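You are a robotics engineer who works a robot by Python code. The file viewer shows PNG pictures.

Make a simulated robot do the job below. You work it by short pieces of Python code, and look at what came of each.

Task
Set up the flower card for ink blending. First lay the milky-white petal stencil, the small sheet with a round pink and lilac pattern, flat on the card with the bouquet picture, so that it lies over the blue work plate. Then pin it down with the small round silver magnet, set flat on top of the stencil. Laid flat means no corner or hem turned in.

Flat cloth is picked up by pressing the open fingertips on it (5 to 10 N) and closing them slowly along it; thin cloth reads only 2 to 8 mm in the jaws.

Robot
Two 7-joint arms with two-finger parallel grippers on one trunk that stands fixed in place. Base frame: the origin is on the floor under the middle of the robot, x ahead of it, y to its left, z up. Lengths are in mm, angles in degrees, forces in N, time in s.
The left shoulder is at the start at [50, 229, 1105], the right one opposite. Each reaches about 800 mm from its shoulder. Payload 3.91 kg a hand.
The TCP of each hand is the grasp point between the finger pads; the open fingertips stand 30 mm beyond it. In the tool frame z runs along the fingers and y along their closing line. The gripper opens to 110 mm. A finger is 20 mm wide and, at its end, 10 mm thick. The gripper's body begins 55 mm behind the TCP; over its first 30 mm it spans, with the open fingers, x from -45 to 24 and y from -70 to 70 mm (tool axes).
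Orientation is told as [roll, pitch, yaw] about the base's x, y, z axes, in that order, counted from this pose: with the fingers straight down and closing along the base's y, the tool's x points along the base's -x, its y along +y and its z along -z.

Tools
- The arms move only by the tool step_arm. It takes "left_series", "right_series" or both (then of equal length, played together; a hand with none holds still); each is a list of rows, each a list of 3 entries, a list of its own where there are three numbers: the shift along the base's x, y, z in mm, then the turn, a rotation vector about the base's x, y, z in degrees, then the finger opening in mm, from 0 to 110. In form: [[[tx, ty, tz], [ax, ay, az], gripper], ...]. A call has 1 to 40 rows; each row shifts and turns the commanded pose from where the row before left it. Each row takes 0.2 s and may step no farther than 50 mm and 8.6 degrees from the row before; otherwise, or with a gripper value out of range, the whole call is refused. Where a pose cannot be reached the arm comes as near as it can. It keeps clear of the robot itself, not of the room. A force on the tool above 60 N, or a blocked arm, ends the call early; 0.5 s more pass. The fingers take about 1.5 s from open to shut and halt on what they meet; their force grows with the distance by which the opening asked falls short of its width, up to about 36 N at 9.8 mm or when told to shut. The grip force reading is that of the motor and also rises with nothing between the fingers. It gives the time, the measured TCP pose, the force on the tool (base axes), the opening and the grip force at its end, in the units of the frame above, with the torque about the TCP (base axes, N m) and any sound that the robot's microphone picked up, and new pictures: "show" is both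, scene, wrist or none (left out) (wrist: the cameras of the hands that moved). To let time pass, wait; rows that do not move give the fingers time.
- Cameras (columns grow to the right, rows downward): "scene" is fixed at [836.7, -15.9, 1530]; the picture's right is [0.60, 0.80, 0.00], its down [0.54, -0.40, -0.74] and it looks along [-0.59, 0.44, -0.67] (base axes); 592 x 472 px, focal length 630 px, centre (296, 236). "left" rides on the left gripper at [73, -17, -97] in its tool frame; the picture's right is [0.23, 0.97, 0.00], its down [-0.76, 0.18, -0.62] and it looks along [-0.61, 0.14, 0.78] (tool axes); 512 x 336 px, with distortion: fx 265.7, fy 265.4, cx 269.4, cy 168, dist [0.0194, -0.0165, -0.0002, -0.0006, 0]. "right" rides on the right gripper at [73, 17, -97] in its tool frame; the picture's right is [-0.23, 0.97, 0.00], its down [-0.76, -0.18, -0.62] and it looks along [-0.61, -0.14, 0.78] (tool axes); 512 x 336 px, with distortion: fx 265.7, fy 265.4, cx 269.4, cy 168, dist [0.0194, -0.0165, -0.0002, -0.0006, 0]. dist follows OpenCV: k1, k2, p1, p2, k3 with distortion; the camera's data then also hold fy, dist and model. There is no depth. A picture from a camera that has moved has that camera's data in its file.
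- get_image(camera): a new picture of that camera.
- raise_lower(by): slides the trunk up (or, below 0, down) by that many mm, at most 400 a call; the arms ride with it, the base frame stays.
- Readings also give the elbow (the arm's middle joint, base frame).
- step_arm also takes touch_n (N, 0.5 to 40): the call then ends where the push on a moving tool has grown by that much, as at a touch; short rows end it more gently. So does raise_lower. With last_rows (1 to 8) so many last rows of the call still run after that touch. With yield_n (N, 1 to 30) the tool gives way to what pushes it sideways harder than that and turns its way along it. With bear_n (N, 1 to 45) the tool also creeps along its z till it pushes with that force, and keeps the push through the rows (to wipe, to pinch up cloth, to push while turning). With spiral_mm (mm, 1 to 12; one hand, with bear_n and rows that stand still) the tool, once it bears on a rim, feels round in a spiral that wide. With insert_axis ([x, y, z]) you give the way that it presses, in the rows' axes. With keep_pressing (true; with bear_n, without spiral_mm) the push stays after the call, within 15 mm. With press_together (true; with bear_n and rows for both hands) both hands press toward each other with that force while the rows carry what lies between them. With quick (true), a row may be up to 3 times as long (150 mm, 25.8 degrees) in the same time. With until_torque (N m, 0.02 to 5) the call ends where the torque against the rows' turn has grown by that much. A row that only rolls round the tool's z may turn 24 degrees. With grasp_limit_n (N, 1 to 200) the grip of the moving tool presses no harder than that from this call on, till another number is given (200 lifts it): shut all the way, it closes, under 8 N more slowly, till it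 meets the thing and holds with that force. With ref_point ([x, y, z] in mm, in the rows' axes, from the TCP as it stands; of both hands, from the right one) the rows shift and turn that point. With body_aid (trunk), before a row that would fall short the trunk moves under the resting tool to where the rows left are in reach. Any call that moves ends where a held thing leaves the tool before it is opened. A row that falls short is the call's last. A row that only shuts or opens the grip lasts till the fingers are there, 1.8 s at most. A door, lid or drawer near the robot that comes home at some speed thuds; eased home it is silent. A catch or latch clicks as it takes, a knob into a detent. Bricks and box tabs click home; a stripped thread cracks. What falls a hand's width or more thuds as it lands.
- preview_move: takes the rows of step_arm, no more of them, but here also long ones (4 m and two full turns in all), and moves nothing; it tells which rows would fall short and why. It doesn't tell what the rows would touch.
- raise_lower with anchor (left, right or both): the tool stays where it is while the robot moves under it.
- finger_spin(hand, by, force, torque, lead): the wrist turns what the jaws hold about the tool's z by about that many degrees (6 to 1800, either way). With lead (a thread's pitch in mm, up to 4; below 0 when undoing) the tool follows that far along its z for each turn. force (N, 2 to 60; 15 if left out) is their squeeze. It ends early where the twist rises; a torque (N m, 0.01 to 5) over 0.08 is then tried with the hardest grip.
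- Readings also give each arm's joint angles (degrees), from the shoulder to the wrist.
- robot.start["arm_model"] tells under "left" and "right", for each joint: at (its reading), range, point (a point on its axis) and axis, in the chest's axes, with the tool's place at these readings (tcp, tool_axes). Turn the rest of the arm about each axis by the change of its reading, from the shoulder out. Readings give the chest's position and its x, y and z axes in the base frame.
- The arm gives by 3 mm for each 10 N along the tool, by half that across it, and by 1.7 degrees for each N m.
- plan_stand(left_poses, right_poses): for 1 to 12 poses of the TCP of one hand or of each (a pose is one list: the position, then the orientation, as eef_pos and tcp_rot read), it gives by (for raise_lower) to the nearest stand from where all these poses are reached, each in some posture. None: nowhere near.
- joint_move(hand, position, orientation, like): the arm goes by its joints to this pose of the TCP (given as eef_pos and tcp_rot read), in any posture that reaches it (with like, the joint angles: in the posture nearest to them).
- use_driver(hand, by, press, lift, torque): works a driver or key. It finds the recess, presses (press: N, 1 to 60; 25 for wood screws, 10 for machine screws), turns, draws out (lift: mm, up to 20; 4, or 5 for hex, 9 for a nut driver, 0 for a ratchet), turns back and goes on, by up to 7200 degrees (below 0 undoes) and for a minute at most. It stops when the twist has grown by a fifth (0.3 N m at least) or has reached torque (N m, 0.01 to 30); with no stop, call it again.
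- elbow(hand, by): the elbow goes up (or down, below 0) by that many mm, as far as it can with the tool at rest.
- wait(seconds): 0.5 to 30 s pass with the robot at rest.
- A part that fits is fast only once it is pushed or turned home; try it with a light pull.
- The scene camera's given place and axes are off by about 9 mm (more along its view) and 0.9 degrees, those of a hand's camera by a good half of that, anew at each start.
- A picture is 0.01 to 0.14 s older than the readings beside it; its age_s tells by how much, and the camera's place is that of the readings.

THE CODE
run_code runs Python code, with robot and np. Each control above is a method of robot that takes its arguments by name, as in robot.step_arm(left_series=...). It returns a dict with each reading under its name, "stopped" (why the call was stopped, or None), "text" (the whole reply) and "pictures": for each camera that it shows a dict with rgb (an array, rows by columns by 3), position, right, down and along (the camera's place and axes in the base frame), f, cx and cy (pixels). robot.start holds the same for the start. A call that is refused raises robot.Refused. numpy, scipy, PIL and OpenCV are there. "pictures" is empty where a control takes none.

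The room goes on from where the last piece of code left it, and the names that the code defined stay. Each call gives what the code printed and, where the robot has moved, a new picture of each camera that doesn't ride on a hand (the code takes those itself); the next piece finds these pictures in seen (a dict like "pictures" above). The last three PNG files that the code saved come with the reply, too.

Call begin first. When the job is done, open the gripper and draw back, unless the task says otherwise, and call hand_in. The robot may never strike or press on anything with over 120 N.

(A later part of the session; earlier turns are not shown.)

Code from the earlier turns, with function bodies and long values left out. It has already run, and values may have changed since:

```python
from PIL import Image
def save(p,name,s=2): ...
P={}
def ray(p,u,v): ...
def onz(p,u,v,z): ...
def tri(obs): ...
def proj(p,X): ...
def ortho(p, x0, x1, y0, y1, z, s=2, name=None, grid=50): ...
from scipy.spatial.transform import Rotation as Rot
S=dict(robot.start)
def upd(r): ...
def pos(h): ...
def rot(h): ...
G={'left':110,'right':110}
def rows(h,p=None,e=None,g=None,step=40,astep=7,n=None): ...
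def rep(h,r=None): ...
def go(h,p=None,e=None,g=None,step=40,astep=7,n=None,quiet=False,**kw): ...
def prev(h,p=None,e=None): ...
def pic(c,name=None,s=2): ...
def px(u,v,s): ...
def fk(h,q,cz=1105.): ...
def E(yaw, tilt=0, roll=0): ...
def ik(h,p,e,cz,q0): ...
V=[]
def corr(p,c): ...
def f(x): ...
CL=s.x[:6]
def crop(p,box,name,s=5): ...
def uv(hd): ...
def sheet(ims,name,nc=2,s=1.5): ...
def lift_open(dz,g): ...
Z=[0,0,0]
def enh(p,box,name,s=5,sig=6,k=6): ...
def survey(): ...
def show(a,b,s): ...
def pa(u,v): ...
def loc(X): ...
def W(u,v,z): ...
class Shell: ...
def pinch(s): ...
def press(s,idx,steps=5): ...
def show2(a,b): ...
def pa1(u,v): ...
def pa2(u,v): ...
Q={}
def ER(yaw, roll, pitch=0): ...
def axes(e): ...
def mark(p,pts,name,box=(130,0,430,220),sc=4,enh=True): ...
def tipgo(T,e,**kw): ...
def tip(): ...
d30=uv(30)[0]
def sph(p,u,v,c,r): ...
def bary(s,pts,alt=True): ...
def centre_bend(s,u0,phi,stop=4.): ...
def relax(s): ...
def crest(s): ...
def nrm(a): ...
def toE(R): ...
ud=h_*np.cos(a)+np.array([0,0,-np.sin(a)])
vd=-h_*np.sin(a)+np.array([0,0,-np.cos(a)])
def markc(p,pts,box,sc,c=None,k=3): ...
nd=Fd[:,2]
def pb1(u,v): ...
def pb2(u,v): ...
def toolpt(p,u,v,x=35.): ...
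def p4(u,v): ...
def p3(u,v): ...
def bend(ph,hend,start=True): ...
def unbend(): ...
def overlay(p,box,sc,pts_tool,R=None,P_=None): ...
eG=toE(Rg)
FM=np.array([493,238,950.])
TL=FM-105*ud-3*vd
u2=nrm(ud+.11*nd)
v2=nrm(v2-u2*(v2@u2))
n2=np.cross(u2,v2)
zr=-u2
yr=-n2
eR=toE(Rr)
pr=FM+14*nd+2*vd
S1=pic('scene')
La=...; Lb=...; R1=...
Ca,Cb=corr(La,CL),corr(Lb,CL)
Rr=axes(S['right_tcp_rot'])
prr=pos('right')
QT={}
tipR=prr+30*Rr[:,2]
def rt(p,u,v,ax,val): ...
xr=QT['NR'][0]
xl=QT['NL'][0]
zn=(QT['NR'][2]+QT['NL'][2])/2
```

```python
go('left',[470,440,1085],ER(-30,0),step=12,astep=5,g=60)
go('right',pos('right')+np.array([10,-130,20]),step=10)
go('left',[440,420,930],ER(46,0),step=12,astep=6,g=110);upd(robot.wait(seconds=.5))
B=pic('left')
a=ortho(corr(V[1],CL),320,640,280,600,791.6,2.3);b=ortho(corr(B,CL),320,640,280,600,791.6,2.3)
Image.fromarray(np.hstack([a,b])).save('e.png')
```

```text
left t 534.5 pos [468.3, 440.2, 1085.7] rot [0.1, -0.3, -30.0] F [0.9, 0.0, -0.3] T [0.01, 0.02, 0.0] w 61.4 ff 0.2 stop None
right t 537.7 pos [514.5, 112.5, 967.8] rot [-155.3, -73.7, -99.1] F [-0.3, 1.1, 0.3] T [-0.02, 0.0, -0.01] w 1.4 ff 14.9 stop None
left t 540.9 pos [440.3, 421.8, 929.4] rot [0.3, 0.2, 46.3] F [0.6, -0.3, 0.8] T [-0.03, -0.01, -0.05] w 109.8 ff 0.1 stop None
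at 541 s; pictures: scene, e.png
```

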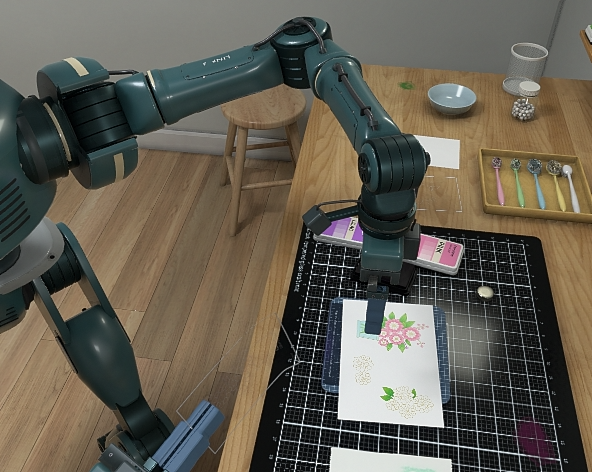

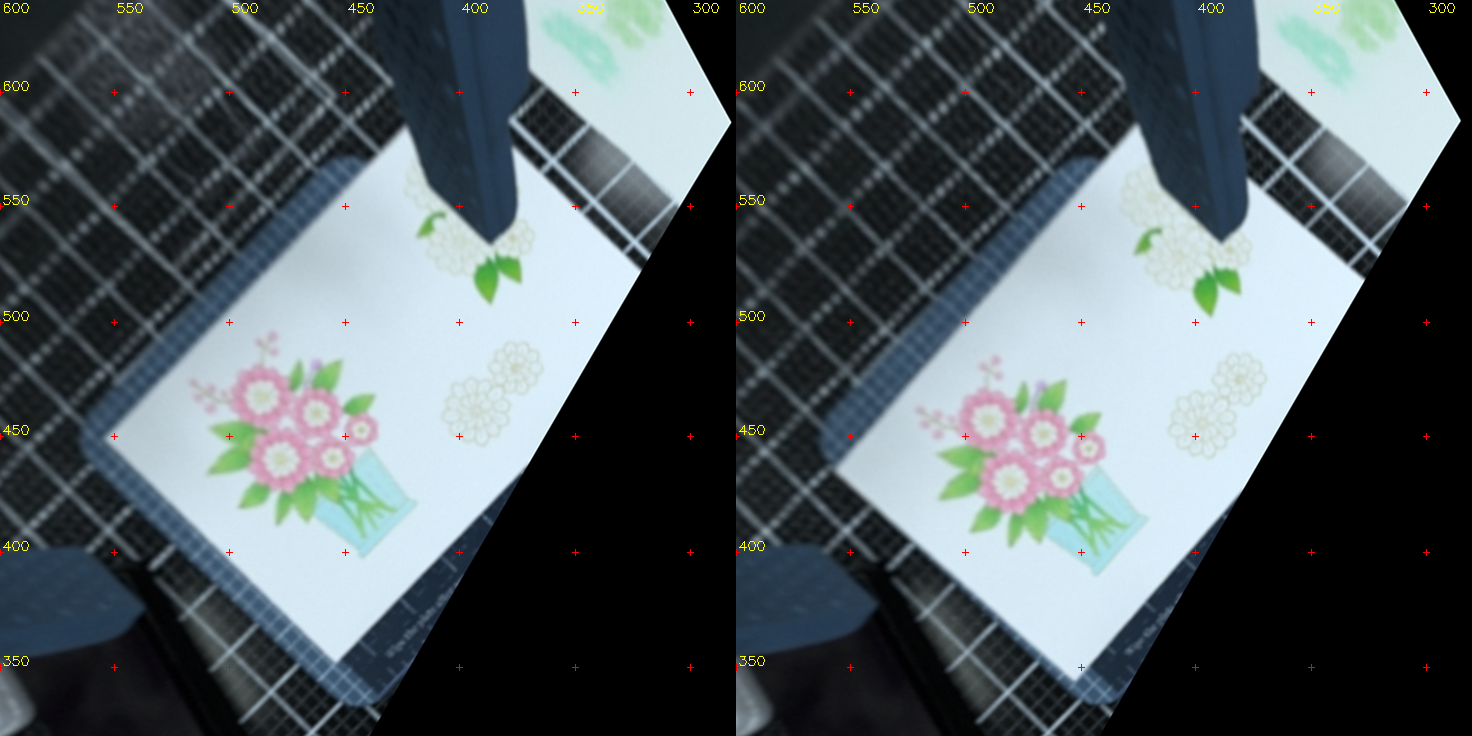

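```python
go('left',[450,440,845],ER(48.3,0,3),g=60,step=12)
go('left',[450,440,829],ER(48.3,0,3),n=10)
r=upd(robot.step_arm(left_series=[[[0,0,-.3],Z,60]]*40,touch_n=2.5));rep('left')
if S['stopped']:
    r=upd(robot.step_arm(left_series=[[Z,Z,60]]*4+[[[8.6/12,-3.2/12,0],[0,0,-2.4/12],60]]*12+[[Z,Z,60]]*2,bear_n=4));rep('left')
r=upd(robot.step_arm(left_series=[[[0,0,2],Z,60]]*8));
go('left',[440,420,930],ER(46,0),step=12,astep=6,g=110);upd(robot.wait(seconds=.5))
B=pic('left');ortho(corr(B,CL),320,640,280,600,791.6,2.3,'e.png');
```

```text
left t 543.5 pos [451.0, 439.6, 844.0] rot [0.2, -3.0, 48.1] F [0.7, 0.1, -0.6] T [0.0, 0.02, -0.03] w 71.6 ff 0.2 stop None
left t 546.0 pos [451.9, 440.5, 831.9] rot [-0.1, -3.2, 48.2] F [0.3, -0.7, 0.2] T [0.0, -0.01, 0.0] w 59.1 ff 0.0 stop None
left t 553.4 pos [450.0, 438.4, 820.7] rot [-0.1, -3.2, 48.2] F [-0.2, -0.3, 0.3] T [0.02, -0.02, 0.0] w 59.1 ff 0.1 stop stopped in row 35 (left hand): the force on the tool changed by as much as was asked; the commanded pose now lies on the row's line, as far along as the tool got
left t 557.2 pos [458.5, 435.4, 820.7] rot [0.0, -3.2, 46.2] F [-1.3, 0.3, 3.6] T [0.02, 0.04, -0.01] w 59.3 ff 0.1 stop None
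left t 561.4 pos [439.5, 419.6, 930.0] rot [0.0, -0.2, 45.8] F [-0.8, 0.7, 0.0] T [0.03, 0.02, 0.01] w 110.2 ff 0.1 stop None
at 562 s; pictures: scene, e.png
```

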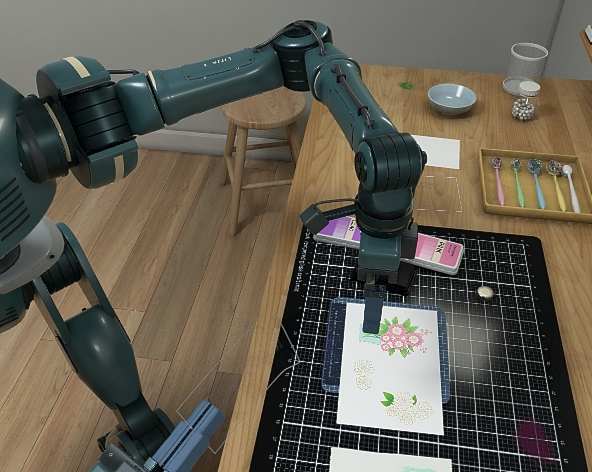

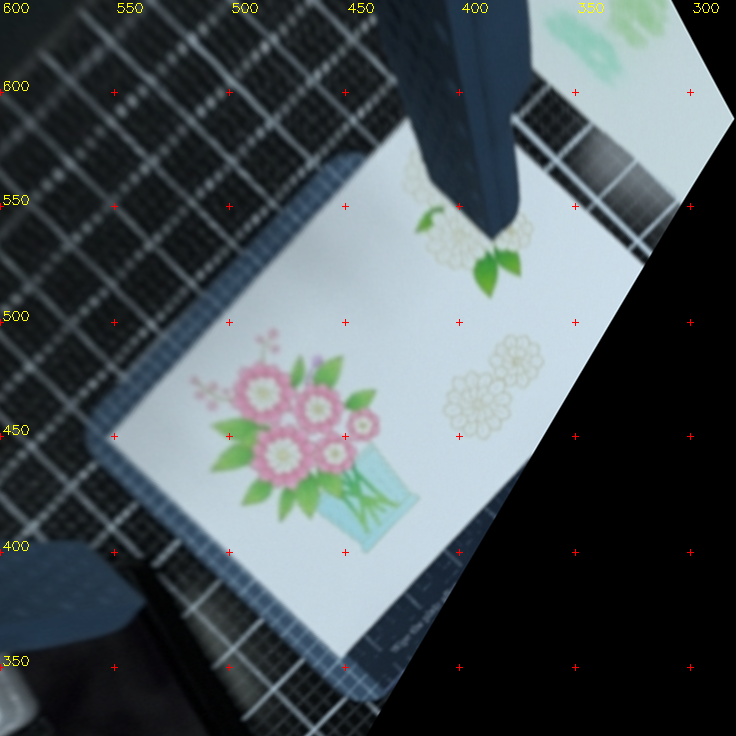

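```python
go('left',[440,500,1060],ER(100,0),step=12,astep=6,g=40)
Rr0=axes(S['right_tcp_rot'])
go('right',[505,215,945],step=10)
rv=list(map(float,Rr0[:,2]*180/30))
for sgn in (1,-1):
    print(sgn,robot.preview_move(right_series=[[Z,[sgn*a for a in rv],0]]*30)['text'][:200])
Rf=Rr0@Rot.from_euler('z',180,degrees=True).as_matrix()
prr=np.array([505,235,945.])
NLw=prr+Rf@QT['NL'];D=Rf@nrm(np.array([-.61,.526,-.59]));nt=-Rf@np.array([.338,.849,.406]);nt=nrm(nt-D*(nt@D))
Rg=np.array([np.cross(nt,D),nt,D]).T;eG=toE(Rg);print(NLw,D,eG)
print(ik('left',NLw-8*D,eG,1055,S['left_joint angles']));prev('left',NLw-8*D,eG)
```

```text
left t 564.9 pos [439.9, 498.7, 1060.6] rot [-0.4, 0.3, 99.8] F [-0.6, -0.2, -0.1] T [0.03, -0.02, -0.02] w 53.9 ff 0.1 stop None
right t 567.8 pos [505.1, 213.1, 945.1] rot [-155.1, -73.5, -99.1] F [-0.4, -0.1, -0.7] T [-0.01, 0.01, -0.01] w 1.4 ff 14.4 stop None
1 every row is in reach
-1 right hand would fall short: row 13, 14, 15, 16, 17, 18, 19, 20, 21, 22, 23, 24, 25, 26, 27, 28, 29, 30 (row 13: the arm would meet the robot's body; short by 0.0 mm and 4.0 degrees; another posture o
[ 447.47  335.04 1028.38] [ 0.7  -0.24 -0.68] [np.float64(-38.1946925016354), np.float64(30.722505553306014), np.float64(103.91793325056322)]
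(array([ 59.29,  88.81, -36.32, 124.38,  87.93, -63.96, 153.25]), np.float64(0.0004704407603628524), array([  73.92,  538.68, 1059.48]))
every row is in reach
at 568 s; pictures: scene
```

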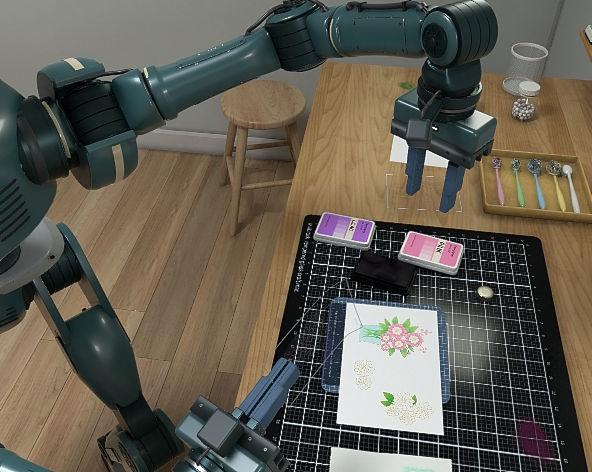

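```python
r=upd(robot.step_arm(right_series=[[Z,rv,0]]*30));rep('right')
go('right',prr,toE(Rf),step=6)
Rr=axes(S['right_tcp_rot']);NLw=pos('right')+Rr@QT['NL'];print(NLw)
tipgo(NLw-60*D+25*nt,eG,g=70,step=10,astep=4);La=pic('left')
tipgo(NLw-25*D,eG,step=8);Lb=pic('left');print(S['left_joint angles'])
bx=(140,0,400,220)
Image.fromarray(np.hstack([markc(La,[NLw],bx,3,CL),markc(Lb,[NLw],bx,3,CL)])).save('e.png')
```

```text
right t 574.4 pos [505.6, 211.9, 945.6] rot [155.0, 73.2, 80.8] F [-0.5, -0.3, 0.0] T [0.01, 0.01, 0.0] w 1.4 ff 14.5 stop None
right t 575.6 pos [503.7, 237.0, 944.7] rot [155.3, 73.5, 81.1] F [0.4, 0.6, 0.1] T [0.01, 0.01, 0.0] w 1.4 ff 14.6 stop None
[ 446.05  337.07 1027.96]
left t 580.0 pos [364.8, 347.0, 1076.2] rot [-38.0, 31.2, 103.8] F [0.0, -0.4, 0.4] T [0.01, 0.01, 0.02] w 70.3 ff 0.0 stop None
left t 581.9 pos [410.1, 350.5, 1066.3] rot [-38.2, 30.6, 104.0] F [-0.1, 0.4, -0.7] T [-0.01, 0.01, -0.01] w 70.3 ff 0.1 stop None
[136.2, 93.1, -103.8, 125.3, 94.2, -71.8, 150.6]
at 582 s; pictures: scene, e.png
```

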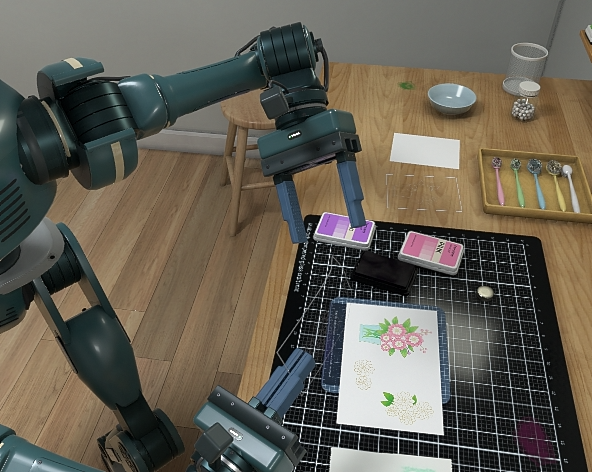

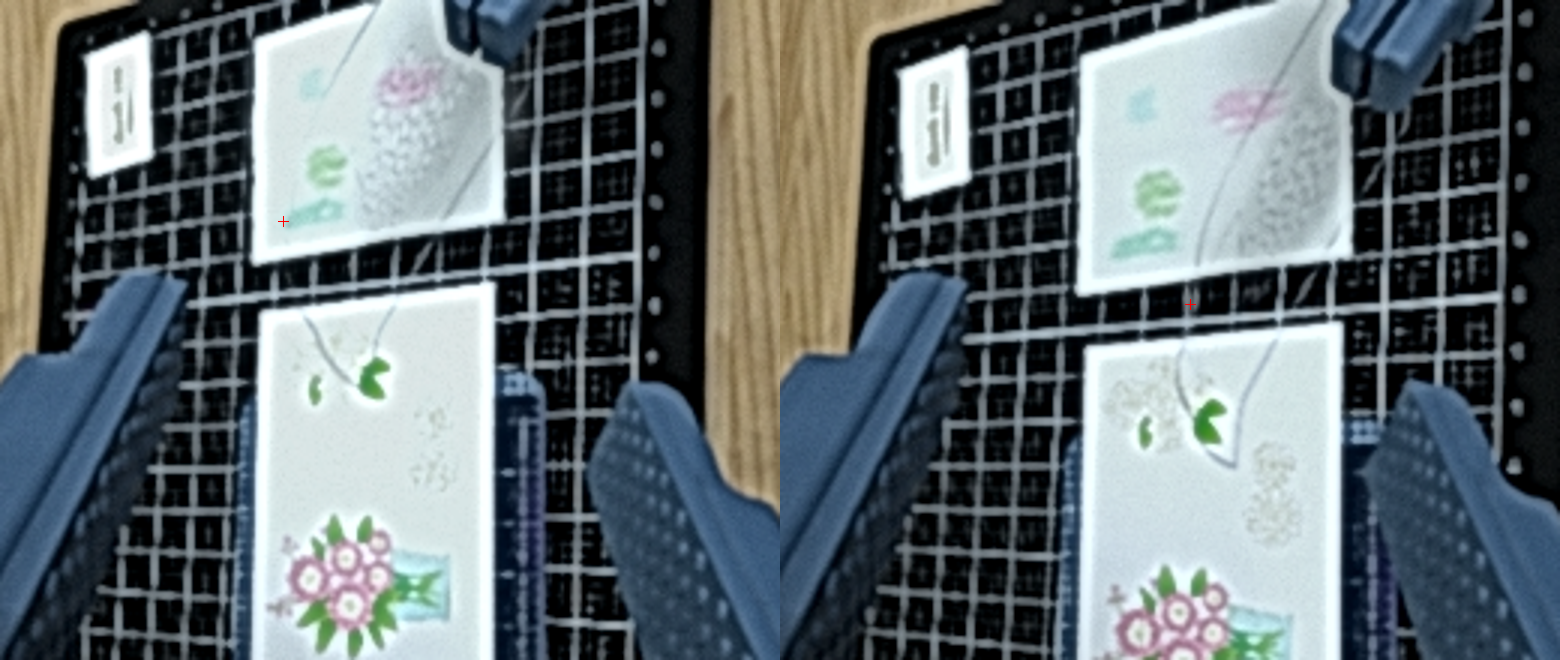

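```python
Image.fromarray(np.hstack([markc(La,[NLw],(205,20,285,130),8,CL,2),markc(Lb,[NLw],(245,50,325,160),8,CL,2)])).save('e.png')
Ca,Cb=corr(La,CL),corr(Lb,CL)
X,e=tri([(Ca,*pb1(370,395)),(Cb,*pb2(1235,467))]);print('NR',X,e,Rr.T@(X-pos('right')),np.linalg.norm(X-NLw))
```

```text
NR [447.69 366.82 932.65] [0.999995968413577, 0.99999596841355] [-45.21 -22.1  133.02] 99.86052547812596
at 582 s; pictures: e.png
```

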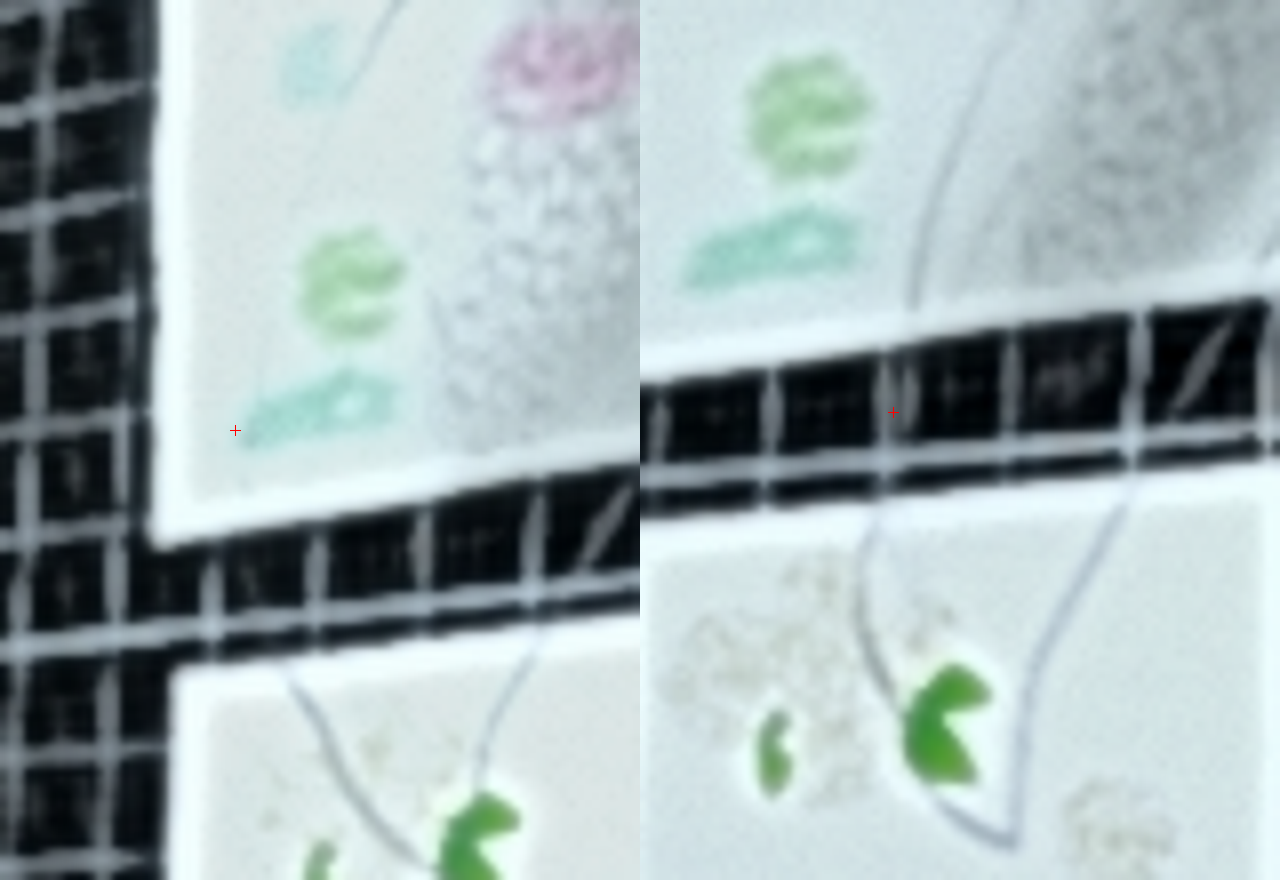

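```python
Rg=axes(eG);Tg=NLw+1.0*Rg[:,1]-1.0*Rg[:,0]+22*D
tipgo(Tg-30*D,eG,g=36,step=5)
tipgo(Tg,eG,g=30,step=3,touch_n=3)
La=pic('left')
r=upd(robot.step_arm(left_series=[[Z,Z,w] for w in (24,18,12,6,0,0,0,0,0,0)],grasp_limit_n=15));G['left']=0;rep('left')
Lb=pic('left');S1=pic('scene')
Image.fromarray(np.hstack([markc(La,[],(200,30,350,200),4,CL),markc(Lb,[],(200,30,350,200),4,CL),markc(S1,[],(270,215,370,385),4)])).save('e.png')
```

```text
left t 583.1 pos [417.8, 347.4, 1051.8] rot [-38.1, 30.5, 104.2] F [0.1, 0.5, 0.6] T [-0.01, 0.03, -0.01] w 46.3 ff 0.1 stop None
left t 586.1 pos [441.2, 338.6, 1034.1] rot [-38.4, 30.9, 104.0] F [0.4, 0.1, -0.5] T [-0.02, 0.0, -0.02] w 30.2 ff 0.1 stop None
left t 588.7 pos [441.1, 338.7, 1033.8] rot [-38.4, 30.9, 103.5] F [0.5, 0.4, -0.8] T [0.0, -0.02, -0.01] w 1.6 ff 14.2 stop None
at 589 s; pictures: scene, e.png
```

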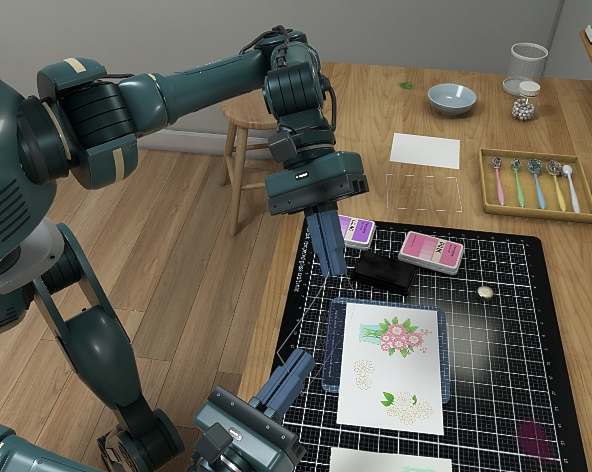

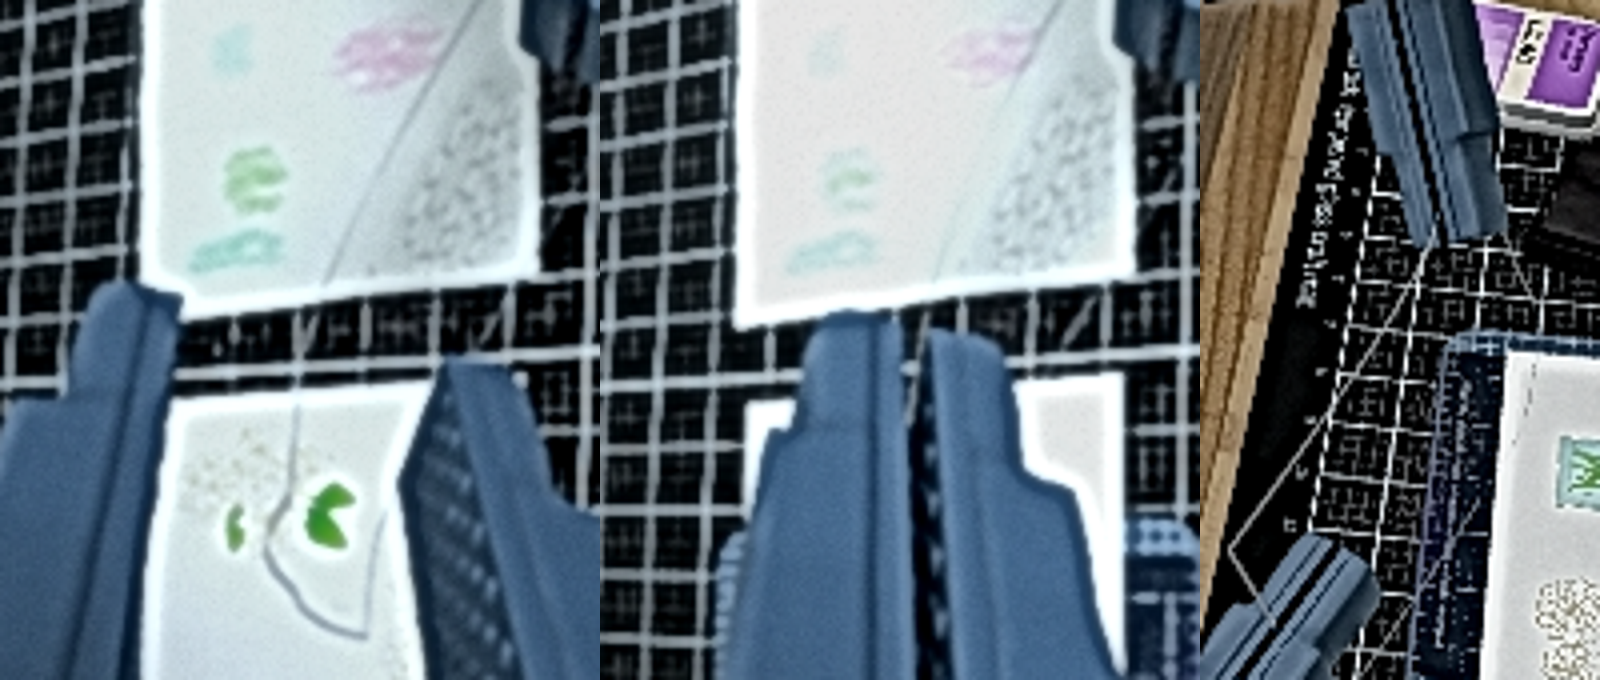

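```python
r=upd(robot.step_arm(right_series=[[Z,Z,w] for w in (8,16,24,32,40,50,60,60)]));G['right']=60
go('right',pos('right')-70*axes(S['right_tcp_rot'])[:,2],n=8)
go('right',[500,60,950],n=8)
go('left',[500,470,1020],ER(115,-10),step=8,astep=3)
go('left',[530,510,1000],ER(120,0),step=8,astep=3)
H2=pic('left');H2s=pic('scene')
flat2=[(0,0,8)]+[(t*.707,0,8+t*.707) for t in (35,70,105,139)]+[(-t*.707,0,8+t*.707) for t in (53,107)]+[(22.6,0,182)]
Image.fromarray(np.hstack([overlay(H2,(200,0,400,200),4,flat2),markc(H2s,[],(392,200,592,400),4)])).save('e.png')
```

```text
right t 594.0 pos [526.0, 172.5, 926.1] rot [155.4, 73.6, 81.2] F [-0.6, 0.1, 0.2] T [0.01, 0.0, 0.03] w 60.1 ff 0.1 stop None
right t 595.9 pos [497.5, 59.2, 950.4] rot [155.4, 73.6, 81.2] F [-0.7, -0.2, -0.7] T [0.0, 0.0, -0.02] w 60.1 ff 0.0 stop None
left t 600.1 pos [499.2, 470.1, 1018.6] rot [-10.3, 0.0, 114.9] F [-0.7, 0.1, 0.6] T [-0.02, -0.01, -0.02] w 1.6 ff 14.9 stop None
left t 601.9 pos [529.3, 509.9, 999.4] rot [0.2, -0.1, 120.4] F [-0.3, 0.1, 0.1] T [0.0, 0.01, -0.01] w 1.6 ff 14.8 stop None
at 602 s; pictures: scene, e.png
```

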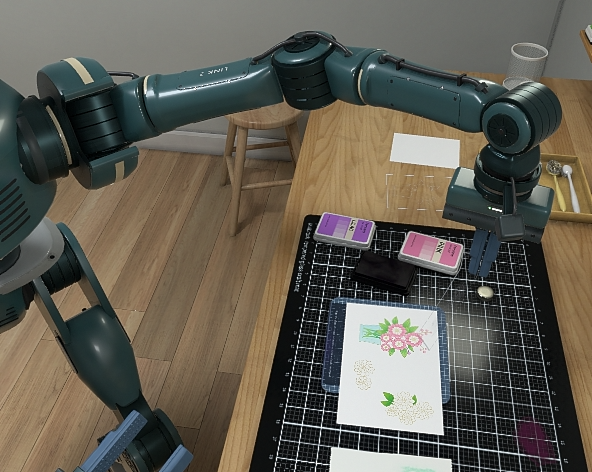

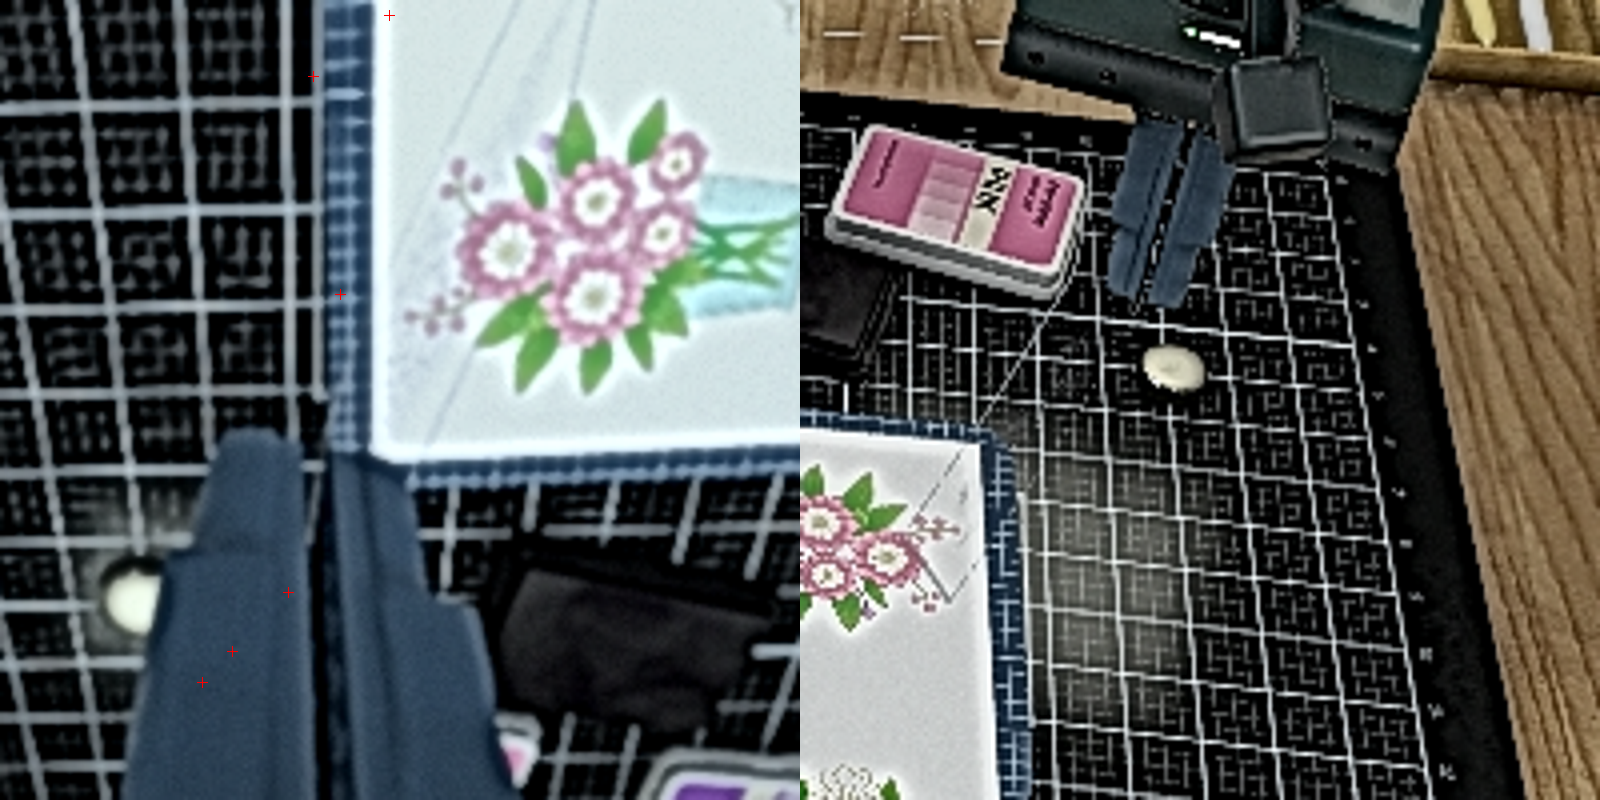

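```python
TA=np.array([540,515,786.5])
def cbend(ph,h):
    tipgo(TA+[0,0,175]+20*d30,ER(116,-56),step=10,astep=4,quiet=True)
    tipgo(TA+[0,0,110]+20*d30,ER(116,-56),step=5,touch_n=4,quiet=True)
    if S['stopped']: rep('left');return
    tipgo(TA+[0,0,60],ER(116,-52),step=4,touch_n=4,quiet=True)
    if S['stopped']: rep('left');return
    tipgo(TA+[0,0,30],ER(116,-42),step=4,astep=2,touch_n=5,quiet=True)
    if S['stopped']: rep('left');return
    tipgo(TA+[0,0,h],ER(116,-(90-ph)),n=30,touch_n=5);print(tip())
def cup():
    tipgo(TA+[0,0,60],ER(116,-48),step=5,astep=2,quiet=True)
    tipgo(TA+[0,0,180]+15*d30,ER(116,-48),step=8,quiet=True)
    go('left',[530,510,1000],ER(120,0),step=10,astep=4)
cbend(50,11);s0=pic('scene');cup()
H3=pic('left');H3s=pic('scene')
Image.fromarray(np.hstack([markc(s0,[],(422,280,592,450),3)[:510],overlay(H3,(200,0,370,170),3,flat2),markc(H3s,[],(422,230,592,400),3)])).save('e.png')
```

```text
left t 620.2 pos [521.7, 507.8, 818.9] rot [-40.0, -0.2, 116.0] F [-0.1, -0.5, 3.5] T [0.07, -0.07, -0.01] w 1.6 ff 14.3 stop None
[539.   516.33 795.92]
left t 629.2 pos [529.4, 511.9, 998.3] rot [-0.5, -0.2, 119.9] F [0.9, 0.1, 0.1] T [0.02, 0.01, 0.01] w 1.6 ff 15.2 stop None
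at 630 s; pictures: scene, e.png
```

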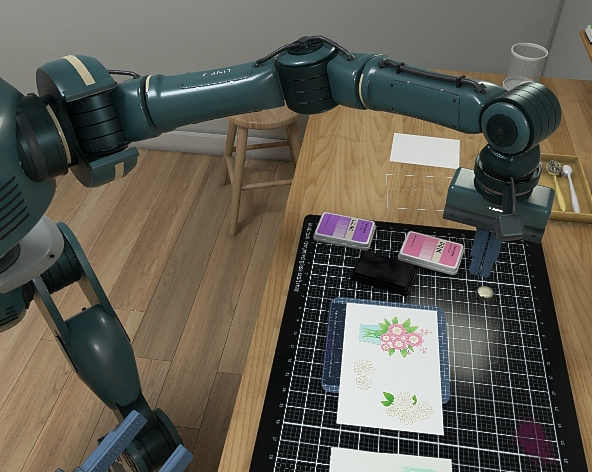

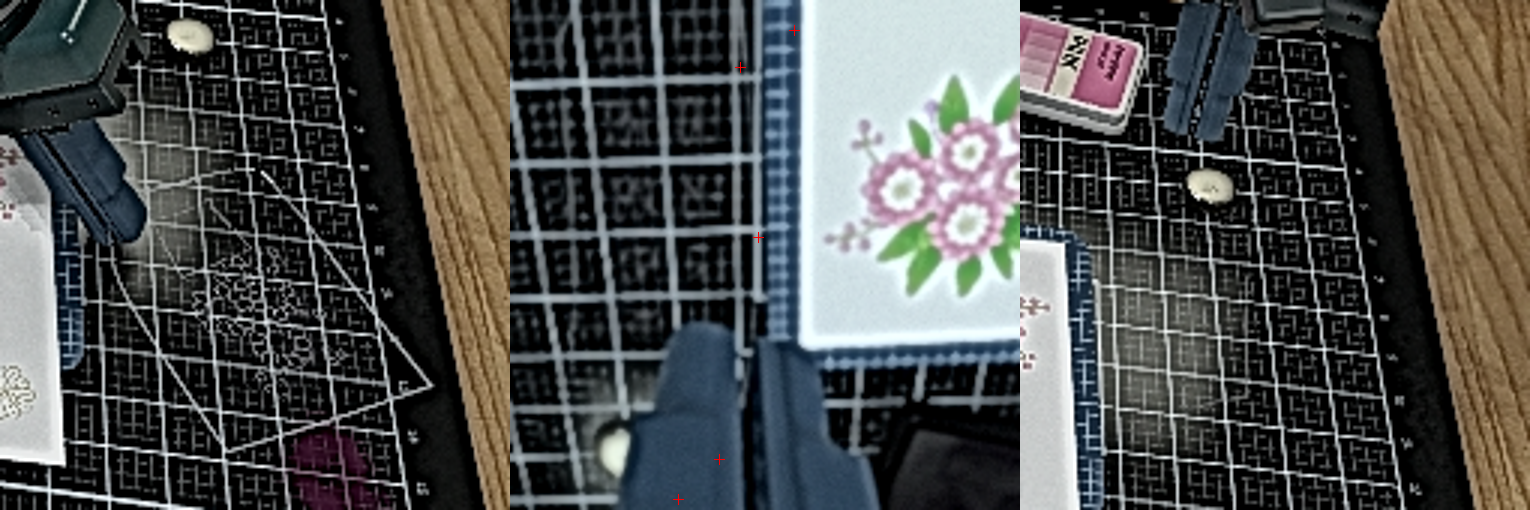

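```python
O=np.array([353.0,452.5,791.6]);uc,vc=uv(45.9)
d1=uv(0.9)[0]
Tf=W(0.5,-8,791.6)+25*d1;print(Tf)
for h,back,p_ in [(110,20,20),(60,14,24),(16,0,35)]:
    e=ER(-89.1,90-p_);print(ik('left',Tf+back*d1+[0,0,h]-30*axes(e)[:,2],e,1055,[80,80,-80,120,40,-80,0]))
go('left',[470,470,1020],ER(15,0),step=8,astep=4)
go('left',[430,455,1020],ER(-89.1,0),step=8,astep=4)
e=ER(-89.1,70);prev('left',Tf+20*d1+[0,0,130]-30*axes(e)[:,2],e)
```

```text
[384.09 447.68 791.6 ]
(array([ 42.98, 118.63, -77.29, 134.54, -40.56, -24.49,  44.75]), np.float64(0.00047909843928797347), array([ -36.44,  510.4 , 1154.18]))
(array([ 29.44, 114.73, -73.66, 131.97, -46.66, -30.09,  50.47]), np.float64(0.0003845156141722954), array([  -0.31,  518.57, 1155.54]))
(array([ 26.17, 112.91, -71.07, 130.57, -28.73, -23.62,  34.73]), np.float64(0.0003401050497159262), array([  10.24,  521.88, 1150.56]))
left t 635.3 pos [469.7, 467.8, 1021.4] rot [0.0, 0.0, 14.8] F [0.4, -0.5, 0.2] T [0.0, 0.0, 0.03] w 1.6 ff 14.6 stop None
left t 640.9 pos [431.3, 455.2, 1018.7] rot [0.5, -0.1, -89.4] F [-0.3, -0.6, 0.5] T [0.01, -0.03, 0.04] w 1.6 ff 14.6 stop None
every row is in reach
at 641 s; pictures: scene
```

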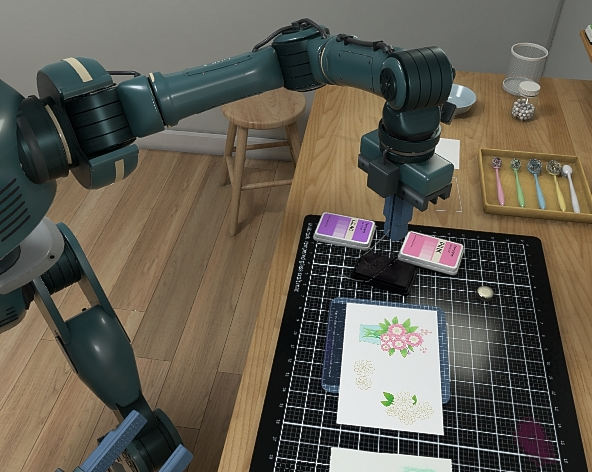

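```python
tipgo(Tf+25*d1+[0,0,185],ER(-89.1,68),step=8,astep=3);print(S['left_joint angles'],S['left_elbow'])
e=ER(-89.1,55);prev('left',Tf+[0,0,16]-30*axes(e)[:,2],e)
tipgo(Tf+22*d1+[0,0,95],ER(-89.1,68),step=5,astep=3);print(S['left_joint angles'],S['left_elbow'])
Lb=pic('left');S1=pic('scene')
Image.fromarray(np.hstack([markc(Lb,[],(130,0,430,230),3,CL),markc(S1,[],(300,262,470,400),5)])).save('e.png')
```

```text
left t 645.9 pos [381.7, 447.6, 986.8] rot [67.6, 0.1, -89.0] F [-1.3, -0.2, 0.0] T [-0.01, 0.01, -0.03] w 1.6 ff 15.4 stop None
[122.0, 122.7, -108.7, 136.0, 62.4, -43.5, -67.3] [-75.8, 500.2, 967.7]
every row is in reach
left t 649.8 pos [377.6, 447.3, 900.2] rot [68.0, -0.2, -88.9] F [0.8, 0.2, 0.0] T [-0.03, 0.04, -0.04] w 1.6 ff 14.9 stop None
[121.9, 128.1, -126.0, 134.0, 47.5, -30.5, -66.1] [-97.6, 484.3, 944.9]
at 650 s; pictures: scene, e.png
```

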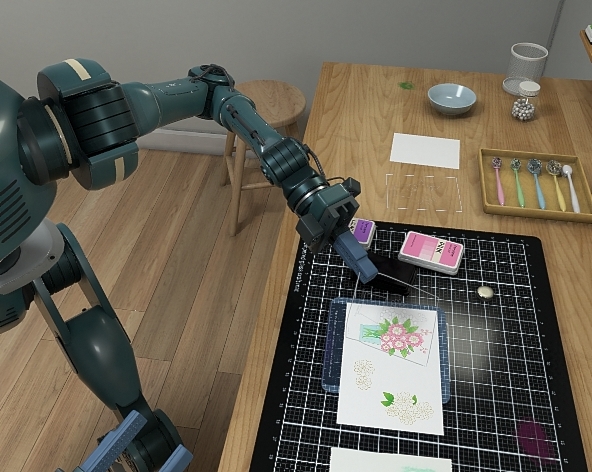

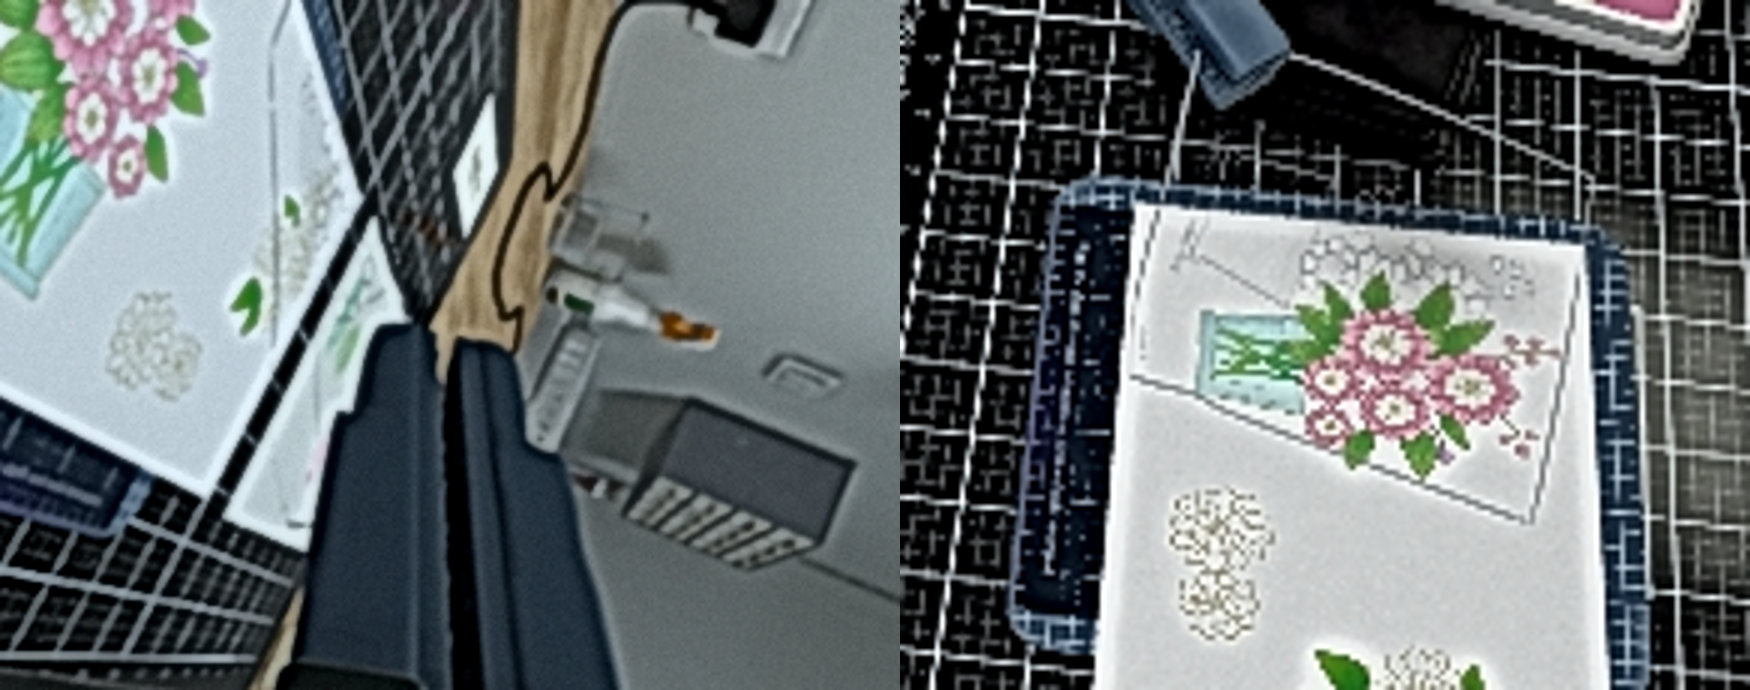

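```python
tipgo(Tf+11*d1+[0,0,55],ER(-89.1,65),step=3,astep=2,touch_n=4);print(S['left_elbow'])
tipgo(Tf+4*d1+[0,0,30],ER(-89.1,59),step=2,astep=1,touch_n=4);print(S['left_elbow'])
tipgo(Tf+[0,0,18],ER(-89.1,55),step=1,astep=1,touch_n=4);print(S['left_elbow'],tip())
Lb=pic('left');S1=pic('scene')
Image.fromarray(np.hstack([markc(Lb,[],(130,0,430,230),3,CL),markc(S1,[],(300,262,470,400),5)])).save('e.png')
```

```text
left t 653.3 pos [367.6, 447.8, 859.9] rot [64.9, -0.4, -89.5] F [-0.5, -0.3, -0.5] T [0.01, 0.03, -0.03] w 1.6 ff 14.5 stop None
[-102.3, 475.2, 940.6]
left t 656.2 pos [364.3, 446.8, 836.7] rot [59.2, 0.4, -89.1] F [0.1, 0.5, 1.0] T [0.0, 0.01, 0.01] w 1.6 ff 15.0 stop None
[-98.8, 482.0, 946.7]
left t 659.2 pos [359.5, 448.2, 825.6] rot [55.1, -0.1, -89.1] F [0.4, 0.3, -0.6] T [0.01, 0.0, 0.03] w 1.6 ff 14.5 stop None
[-92.9, 487.0, 954.5] [384.1  448.56 808.44]
at 659 s; pictures: scene, e.png
```

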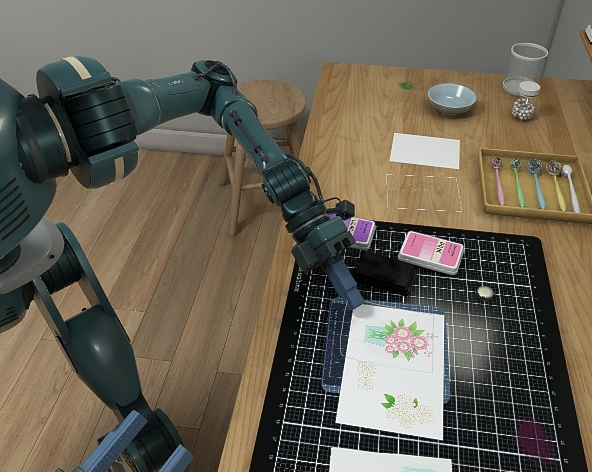

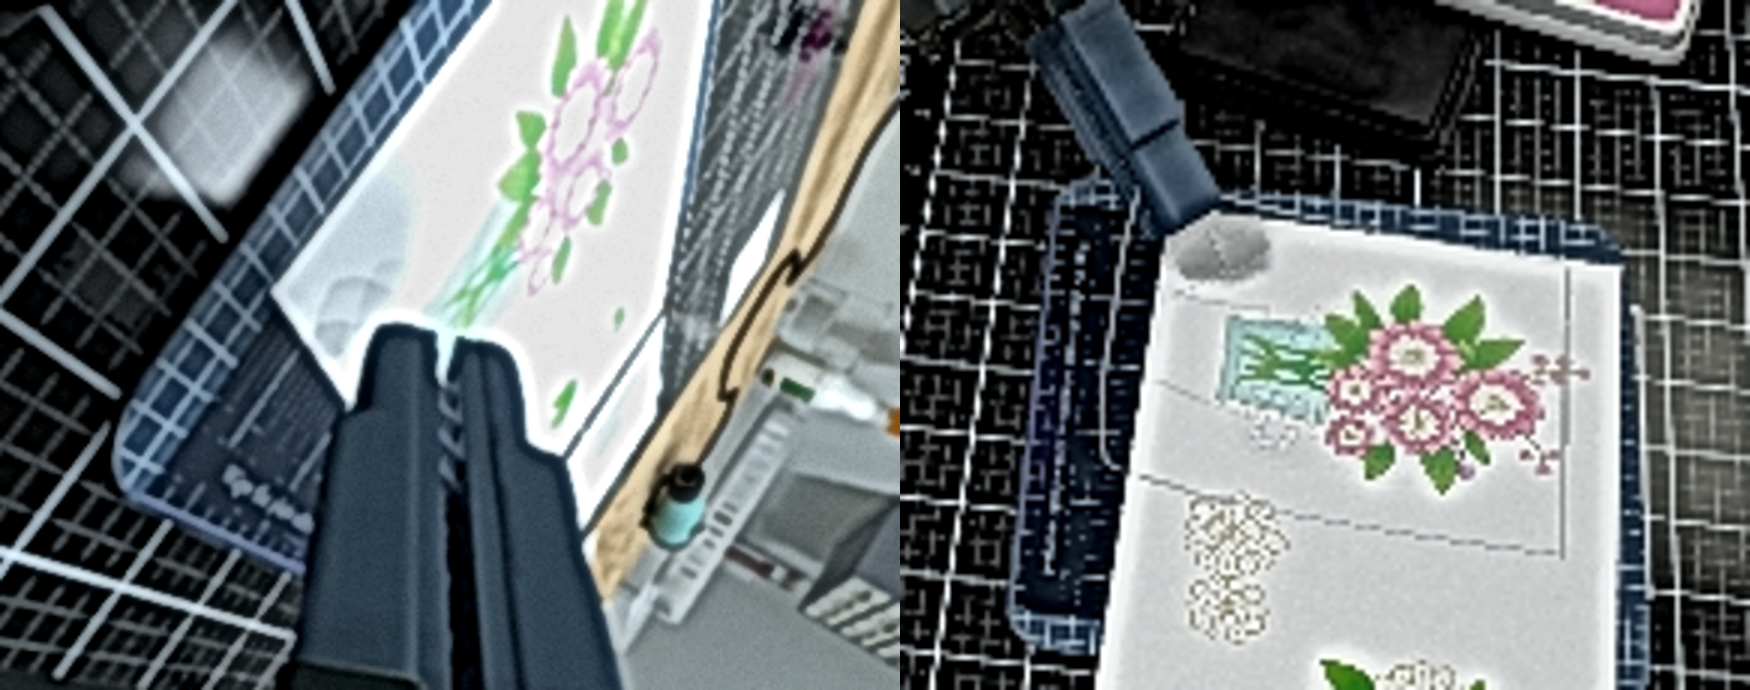

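```python
def arc(h,L=152.): return np.sqrt(L*L-18**2)-np.sqrt(L*L-min(h,100)**2)
def pit(h): return float(np.interp(h,[18,30,55,95,130],[35,31,25,21,21]))
def path(T,hs,yaw=-89.1,**kw):
    dd=uv(yaw+90)[0];out=[];p0=pos('left');r0=rot('left')
    for h in hs:
        e=ER(yaw,90-pit(h));p1=T+arc(h)*dd+[0,0,h]-30*axes(e)[:,2];r1=Rot.from_euler('xyz',e,degrees=True)
        out.append([list(map(float,p1-p0)),list(map(float,(r1*r0.inv()).as_rotvec(degrees=True))),G['left']]);p0,r0=p1,r1
    r=upd(robot.step_arm(left_series=out,**kw));rep('left')
Tb=Tf-7.5*d1
tipgo(Tb+[0,0,18],ER(-89.1,55),n=10)
s1=pic('scene')
path(Tb,np.linspace(20,125,36))
s2=pic('scene')
Image.fromarray(np.hstack([markc(p_,[],(310,280,470,450),3,None,1) for p_ in (P['scene'],s1,s2)])).save('e.png')
```

```text
left t 661.4 pos [350.6, 446.4, 827.3] rot [55.1, -0.1, -89.0] F [-0.7, -0.5, 0.6] T [0.0, 0.03, 0.06] w 1.6 ff 15.2 stop None
left t 668.9 pos [386.5, 447.5, 929.3] rot [68.4, 0.1, -89.1] F [0.2, -0.4, 0.2] T [0.03, 0.02, 0.0] w 1.6 ff 14.7 stop None
at 669 s; pictures: scene, e.png
```

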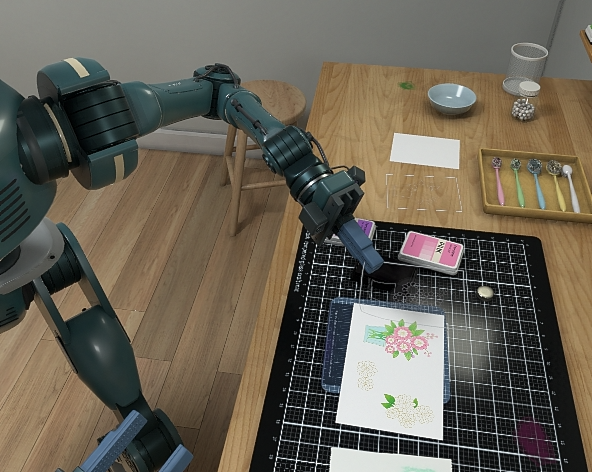

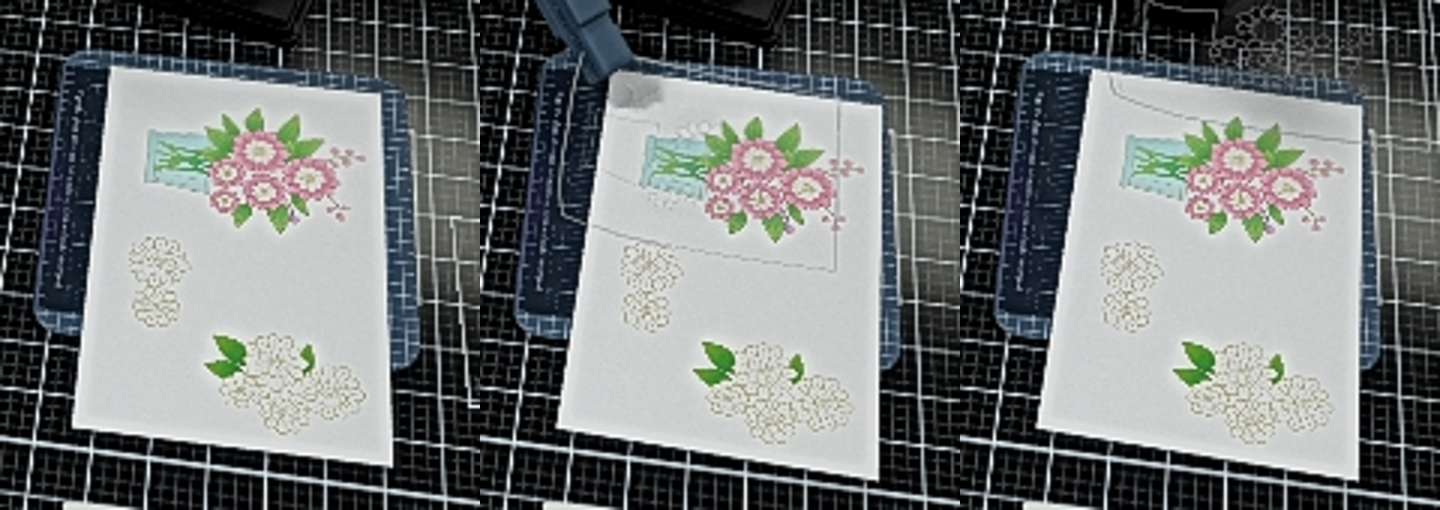

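```python
def sw(u,v,z=791.6): x,y=px(u,v,3);return onz(P['scene'],x+310,y+280,z)
c0=np.array([sw(*a) for a in [(111,68),(381,95),(391,465),(73,427)]])
c1=np.array([sw(*a) for a in [(133,69),(402,105),(398,479),(78,427)]])
def frame(c):
    u=nrm((c[1]-c[0])+(c[2]-c[3]));v=nrm((c[0]-c[3])+(c[1]-c[2]));h=(np.degrees(np.arctan2(u[1],u[0]))+np.degrees(np.arctan2(v[1],v[0]))-90)/2
    return c[0],h
print(frame(c0),frame(c1),np.linalg.norm(c1[1]-c1[0]),np.linalg.norm(c1[3]-c1[0]))
o1,h1=frame(c1);u1,v1=uv(h1)
for nme,a in [('FR',(356,271)),('Rmid',(140,231)),('Fedge',(360,110)),('NR',(82,215))]:
    X=sw(*a,792.5);print(nme,((X-o1)@u1).round(1),((X-o1)@v1).round(1))
```

```text
(array([357.67, 442.49, 791.6 ]), np.float64(45.24967668427381)) (array([365.07, 451.2 , 791.6 ]), np.float64(42.783122021987595)) 137.97302624716883 212.61149307466945
FR 117.4 -108.0
Rmid 15.0 -103.2
Fedge 116.8 -7.8
NR -13.7 -98.8
at 669 s; pictures: none, as the robot has not moved
```

```python
Tf2=np.array([395,454.6,791.6]);arc0=arc
def arc(h): return 1.35*arc0(h)
e=ER(-88.5,90-pit(125));tipgo(Tf2+arc(125)*uv(1.5)[0]+[0,0,125],e,step=5)
path(Tf2,np.linspace(122,18,40),yaw=-88.5,touch_n=4);print(tip())
s1=pic('scene')
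Image.fromarray(markc(s1,[],(310,275,470,445),6,None,1.5)).save('e.png')
```

```text
left t 670.8 pos [416.9, 456.7, 927.7] rot [69.1, 0.1, -88.6] F [0.3, 0.3, -0.3] T [0.04, 0.02, -0.03] w 1.6 ff 14.6 stop None
left t 679.2 pos [369.0, 453.7, 826.4] rot [55.4, -0.1, -88.2] F [0.1, -0.1, -0.5] T [-0.02, 0.01, 0.04] w 1.6 ff 14.8 stop None
[393.68 454.45 809.36]
at 679 s; pictures: scene, e.png
```

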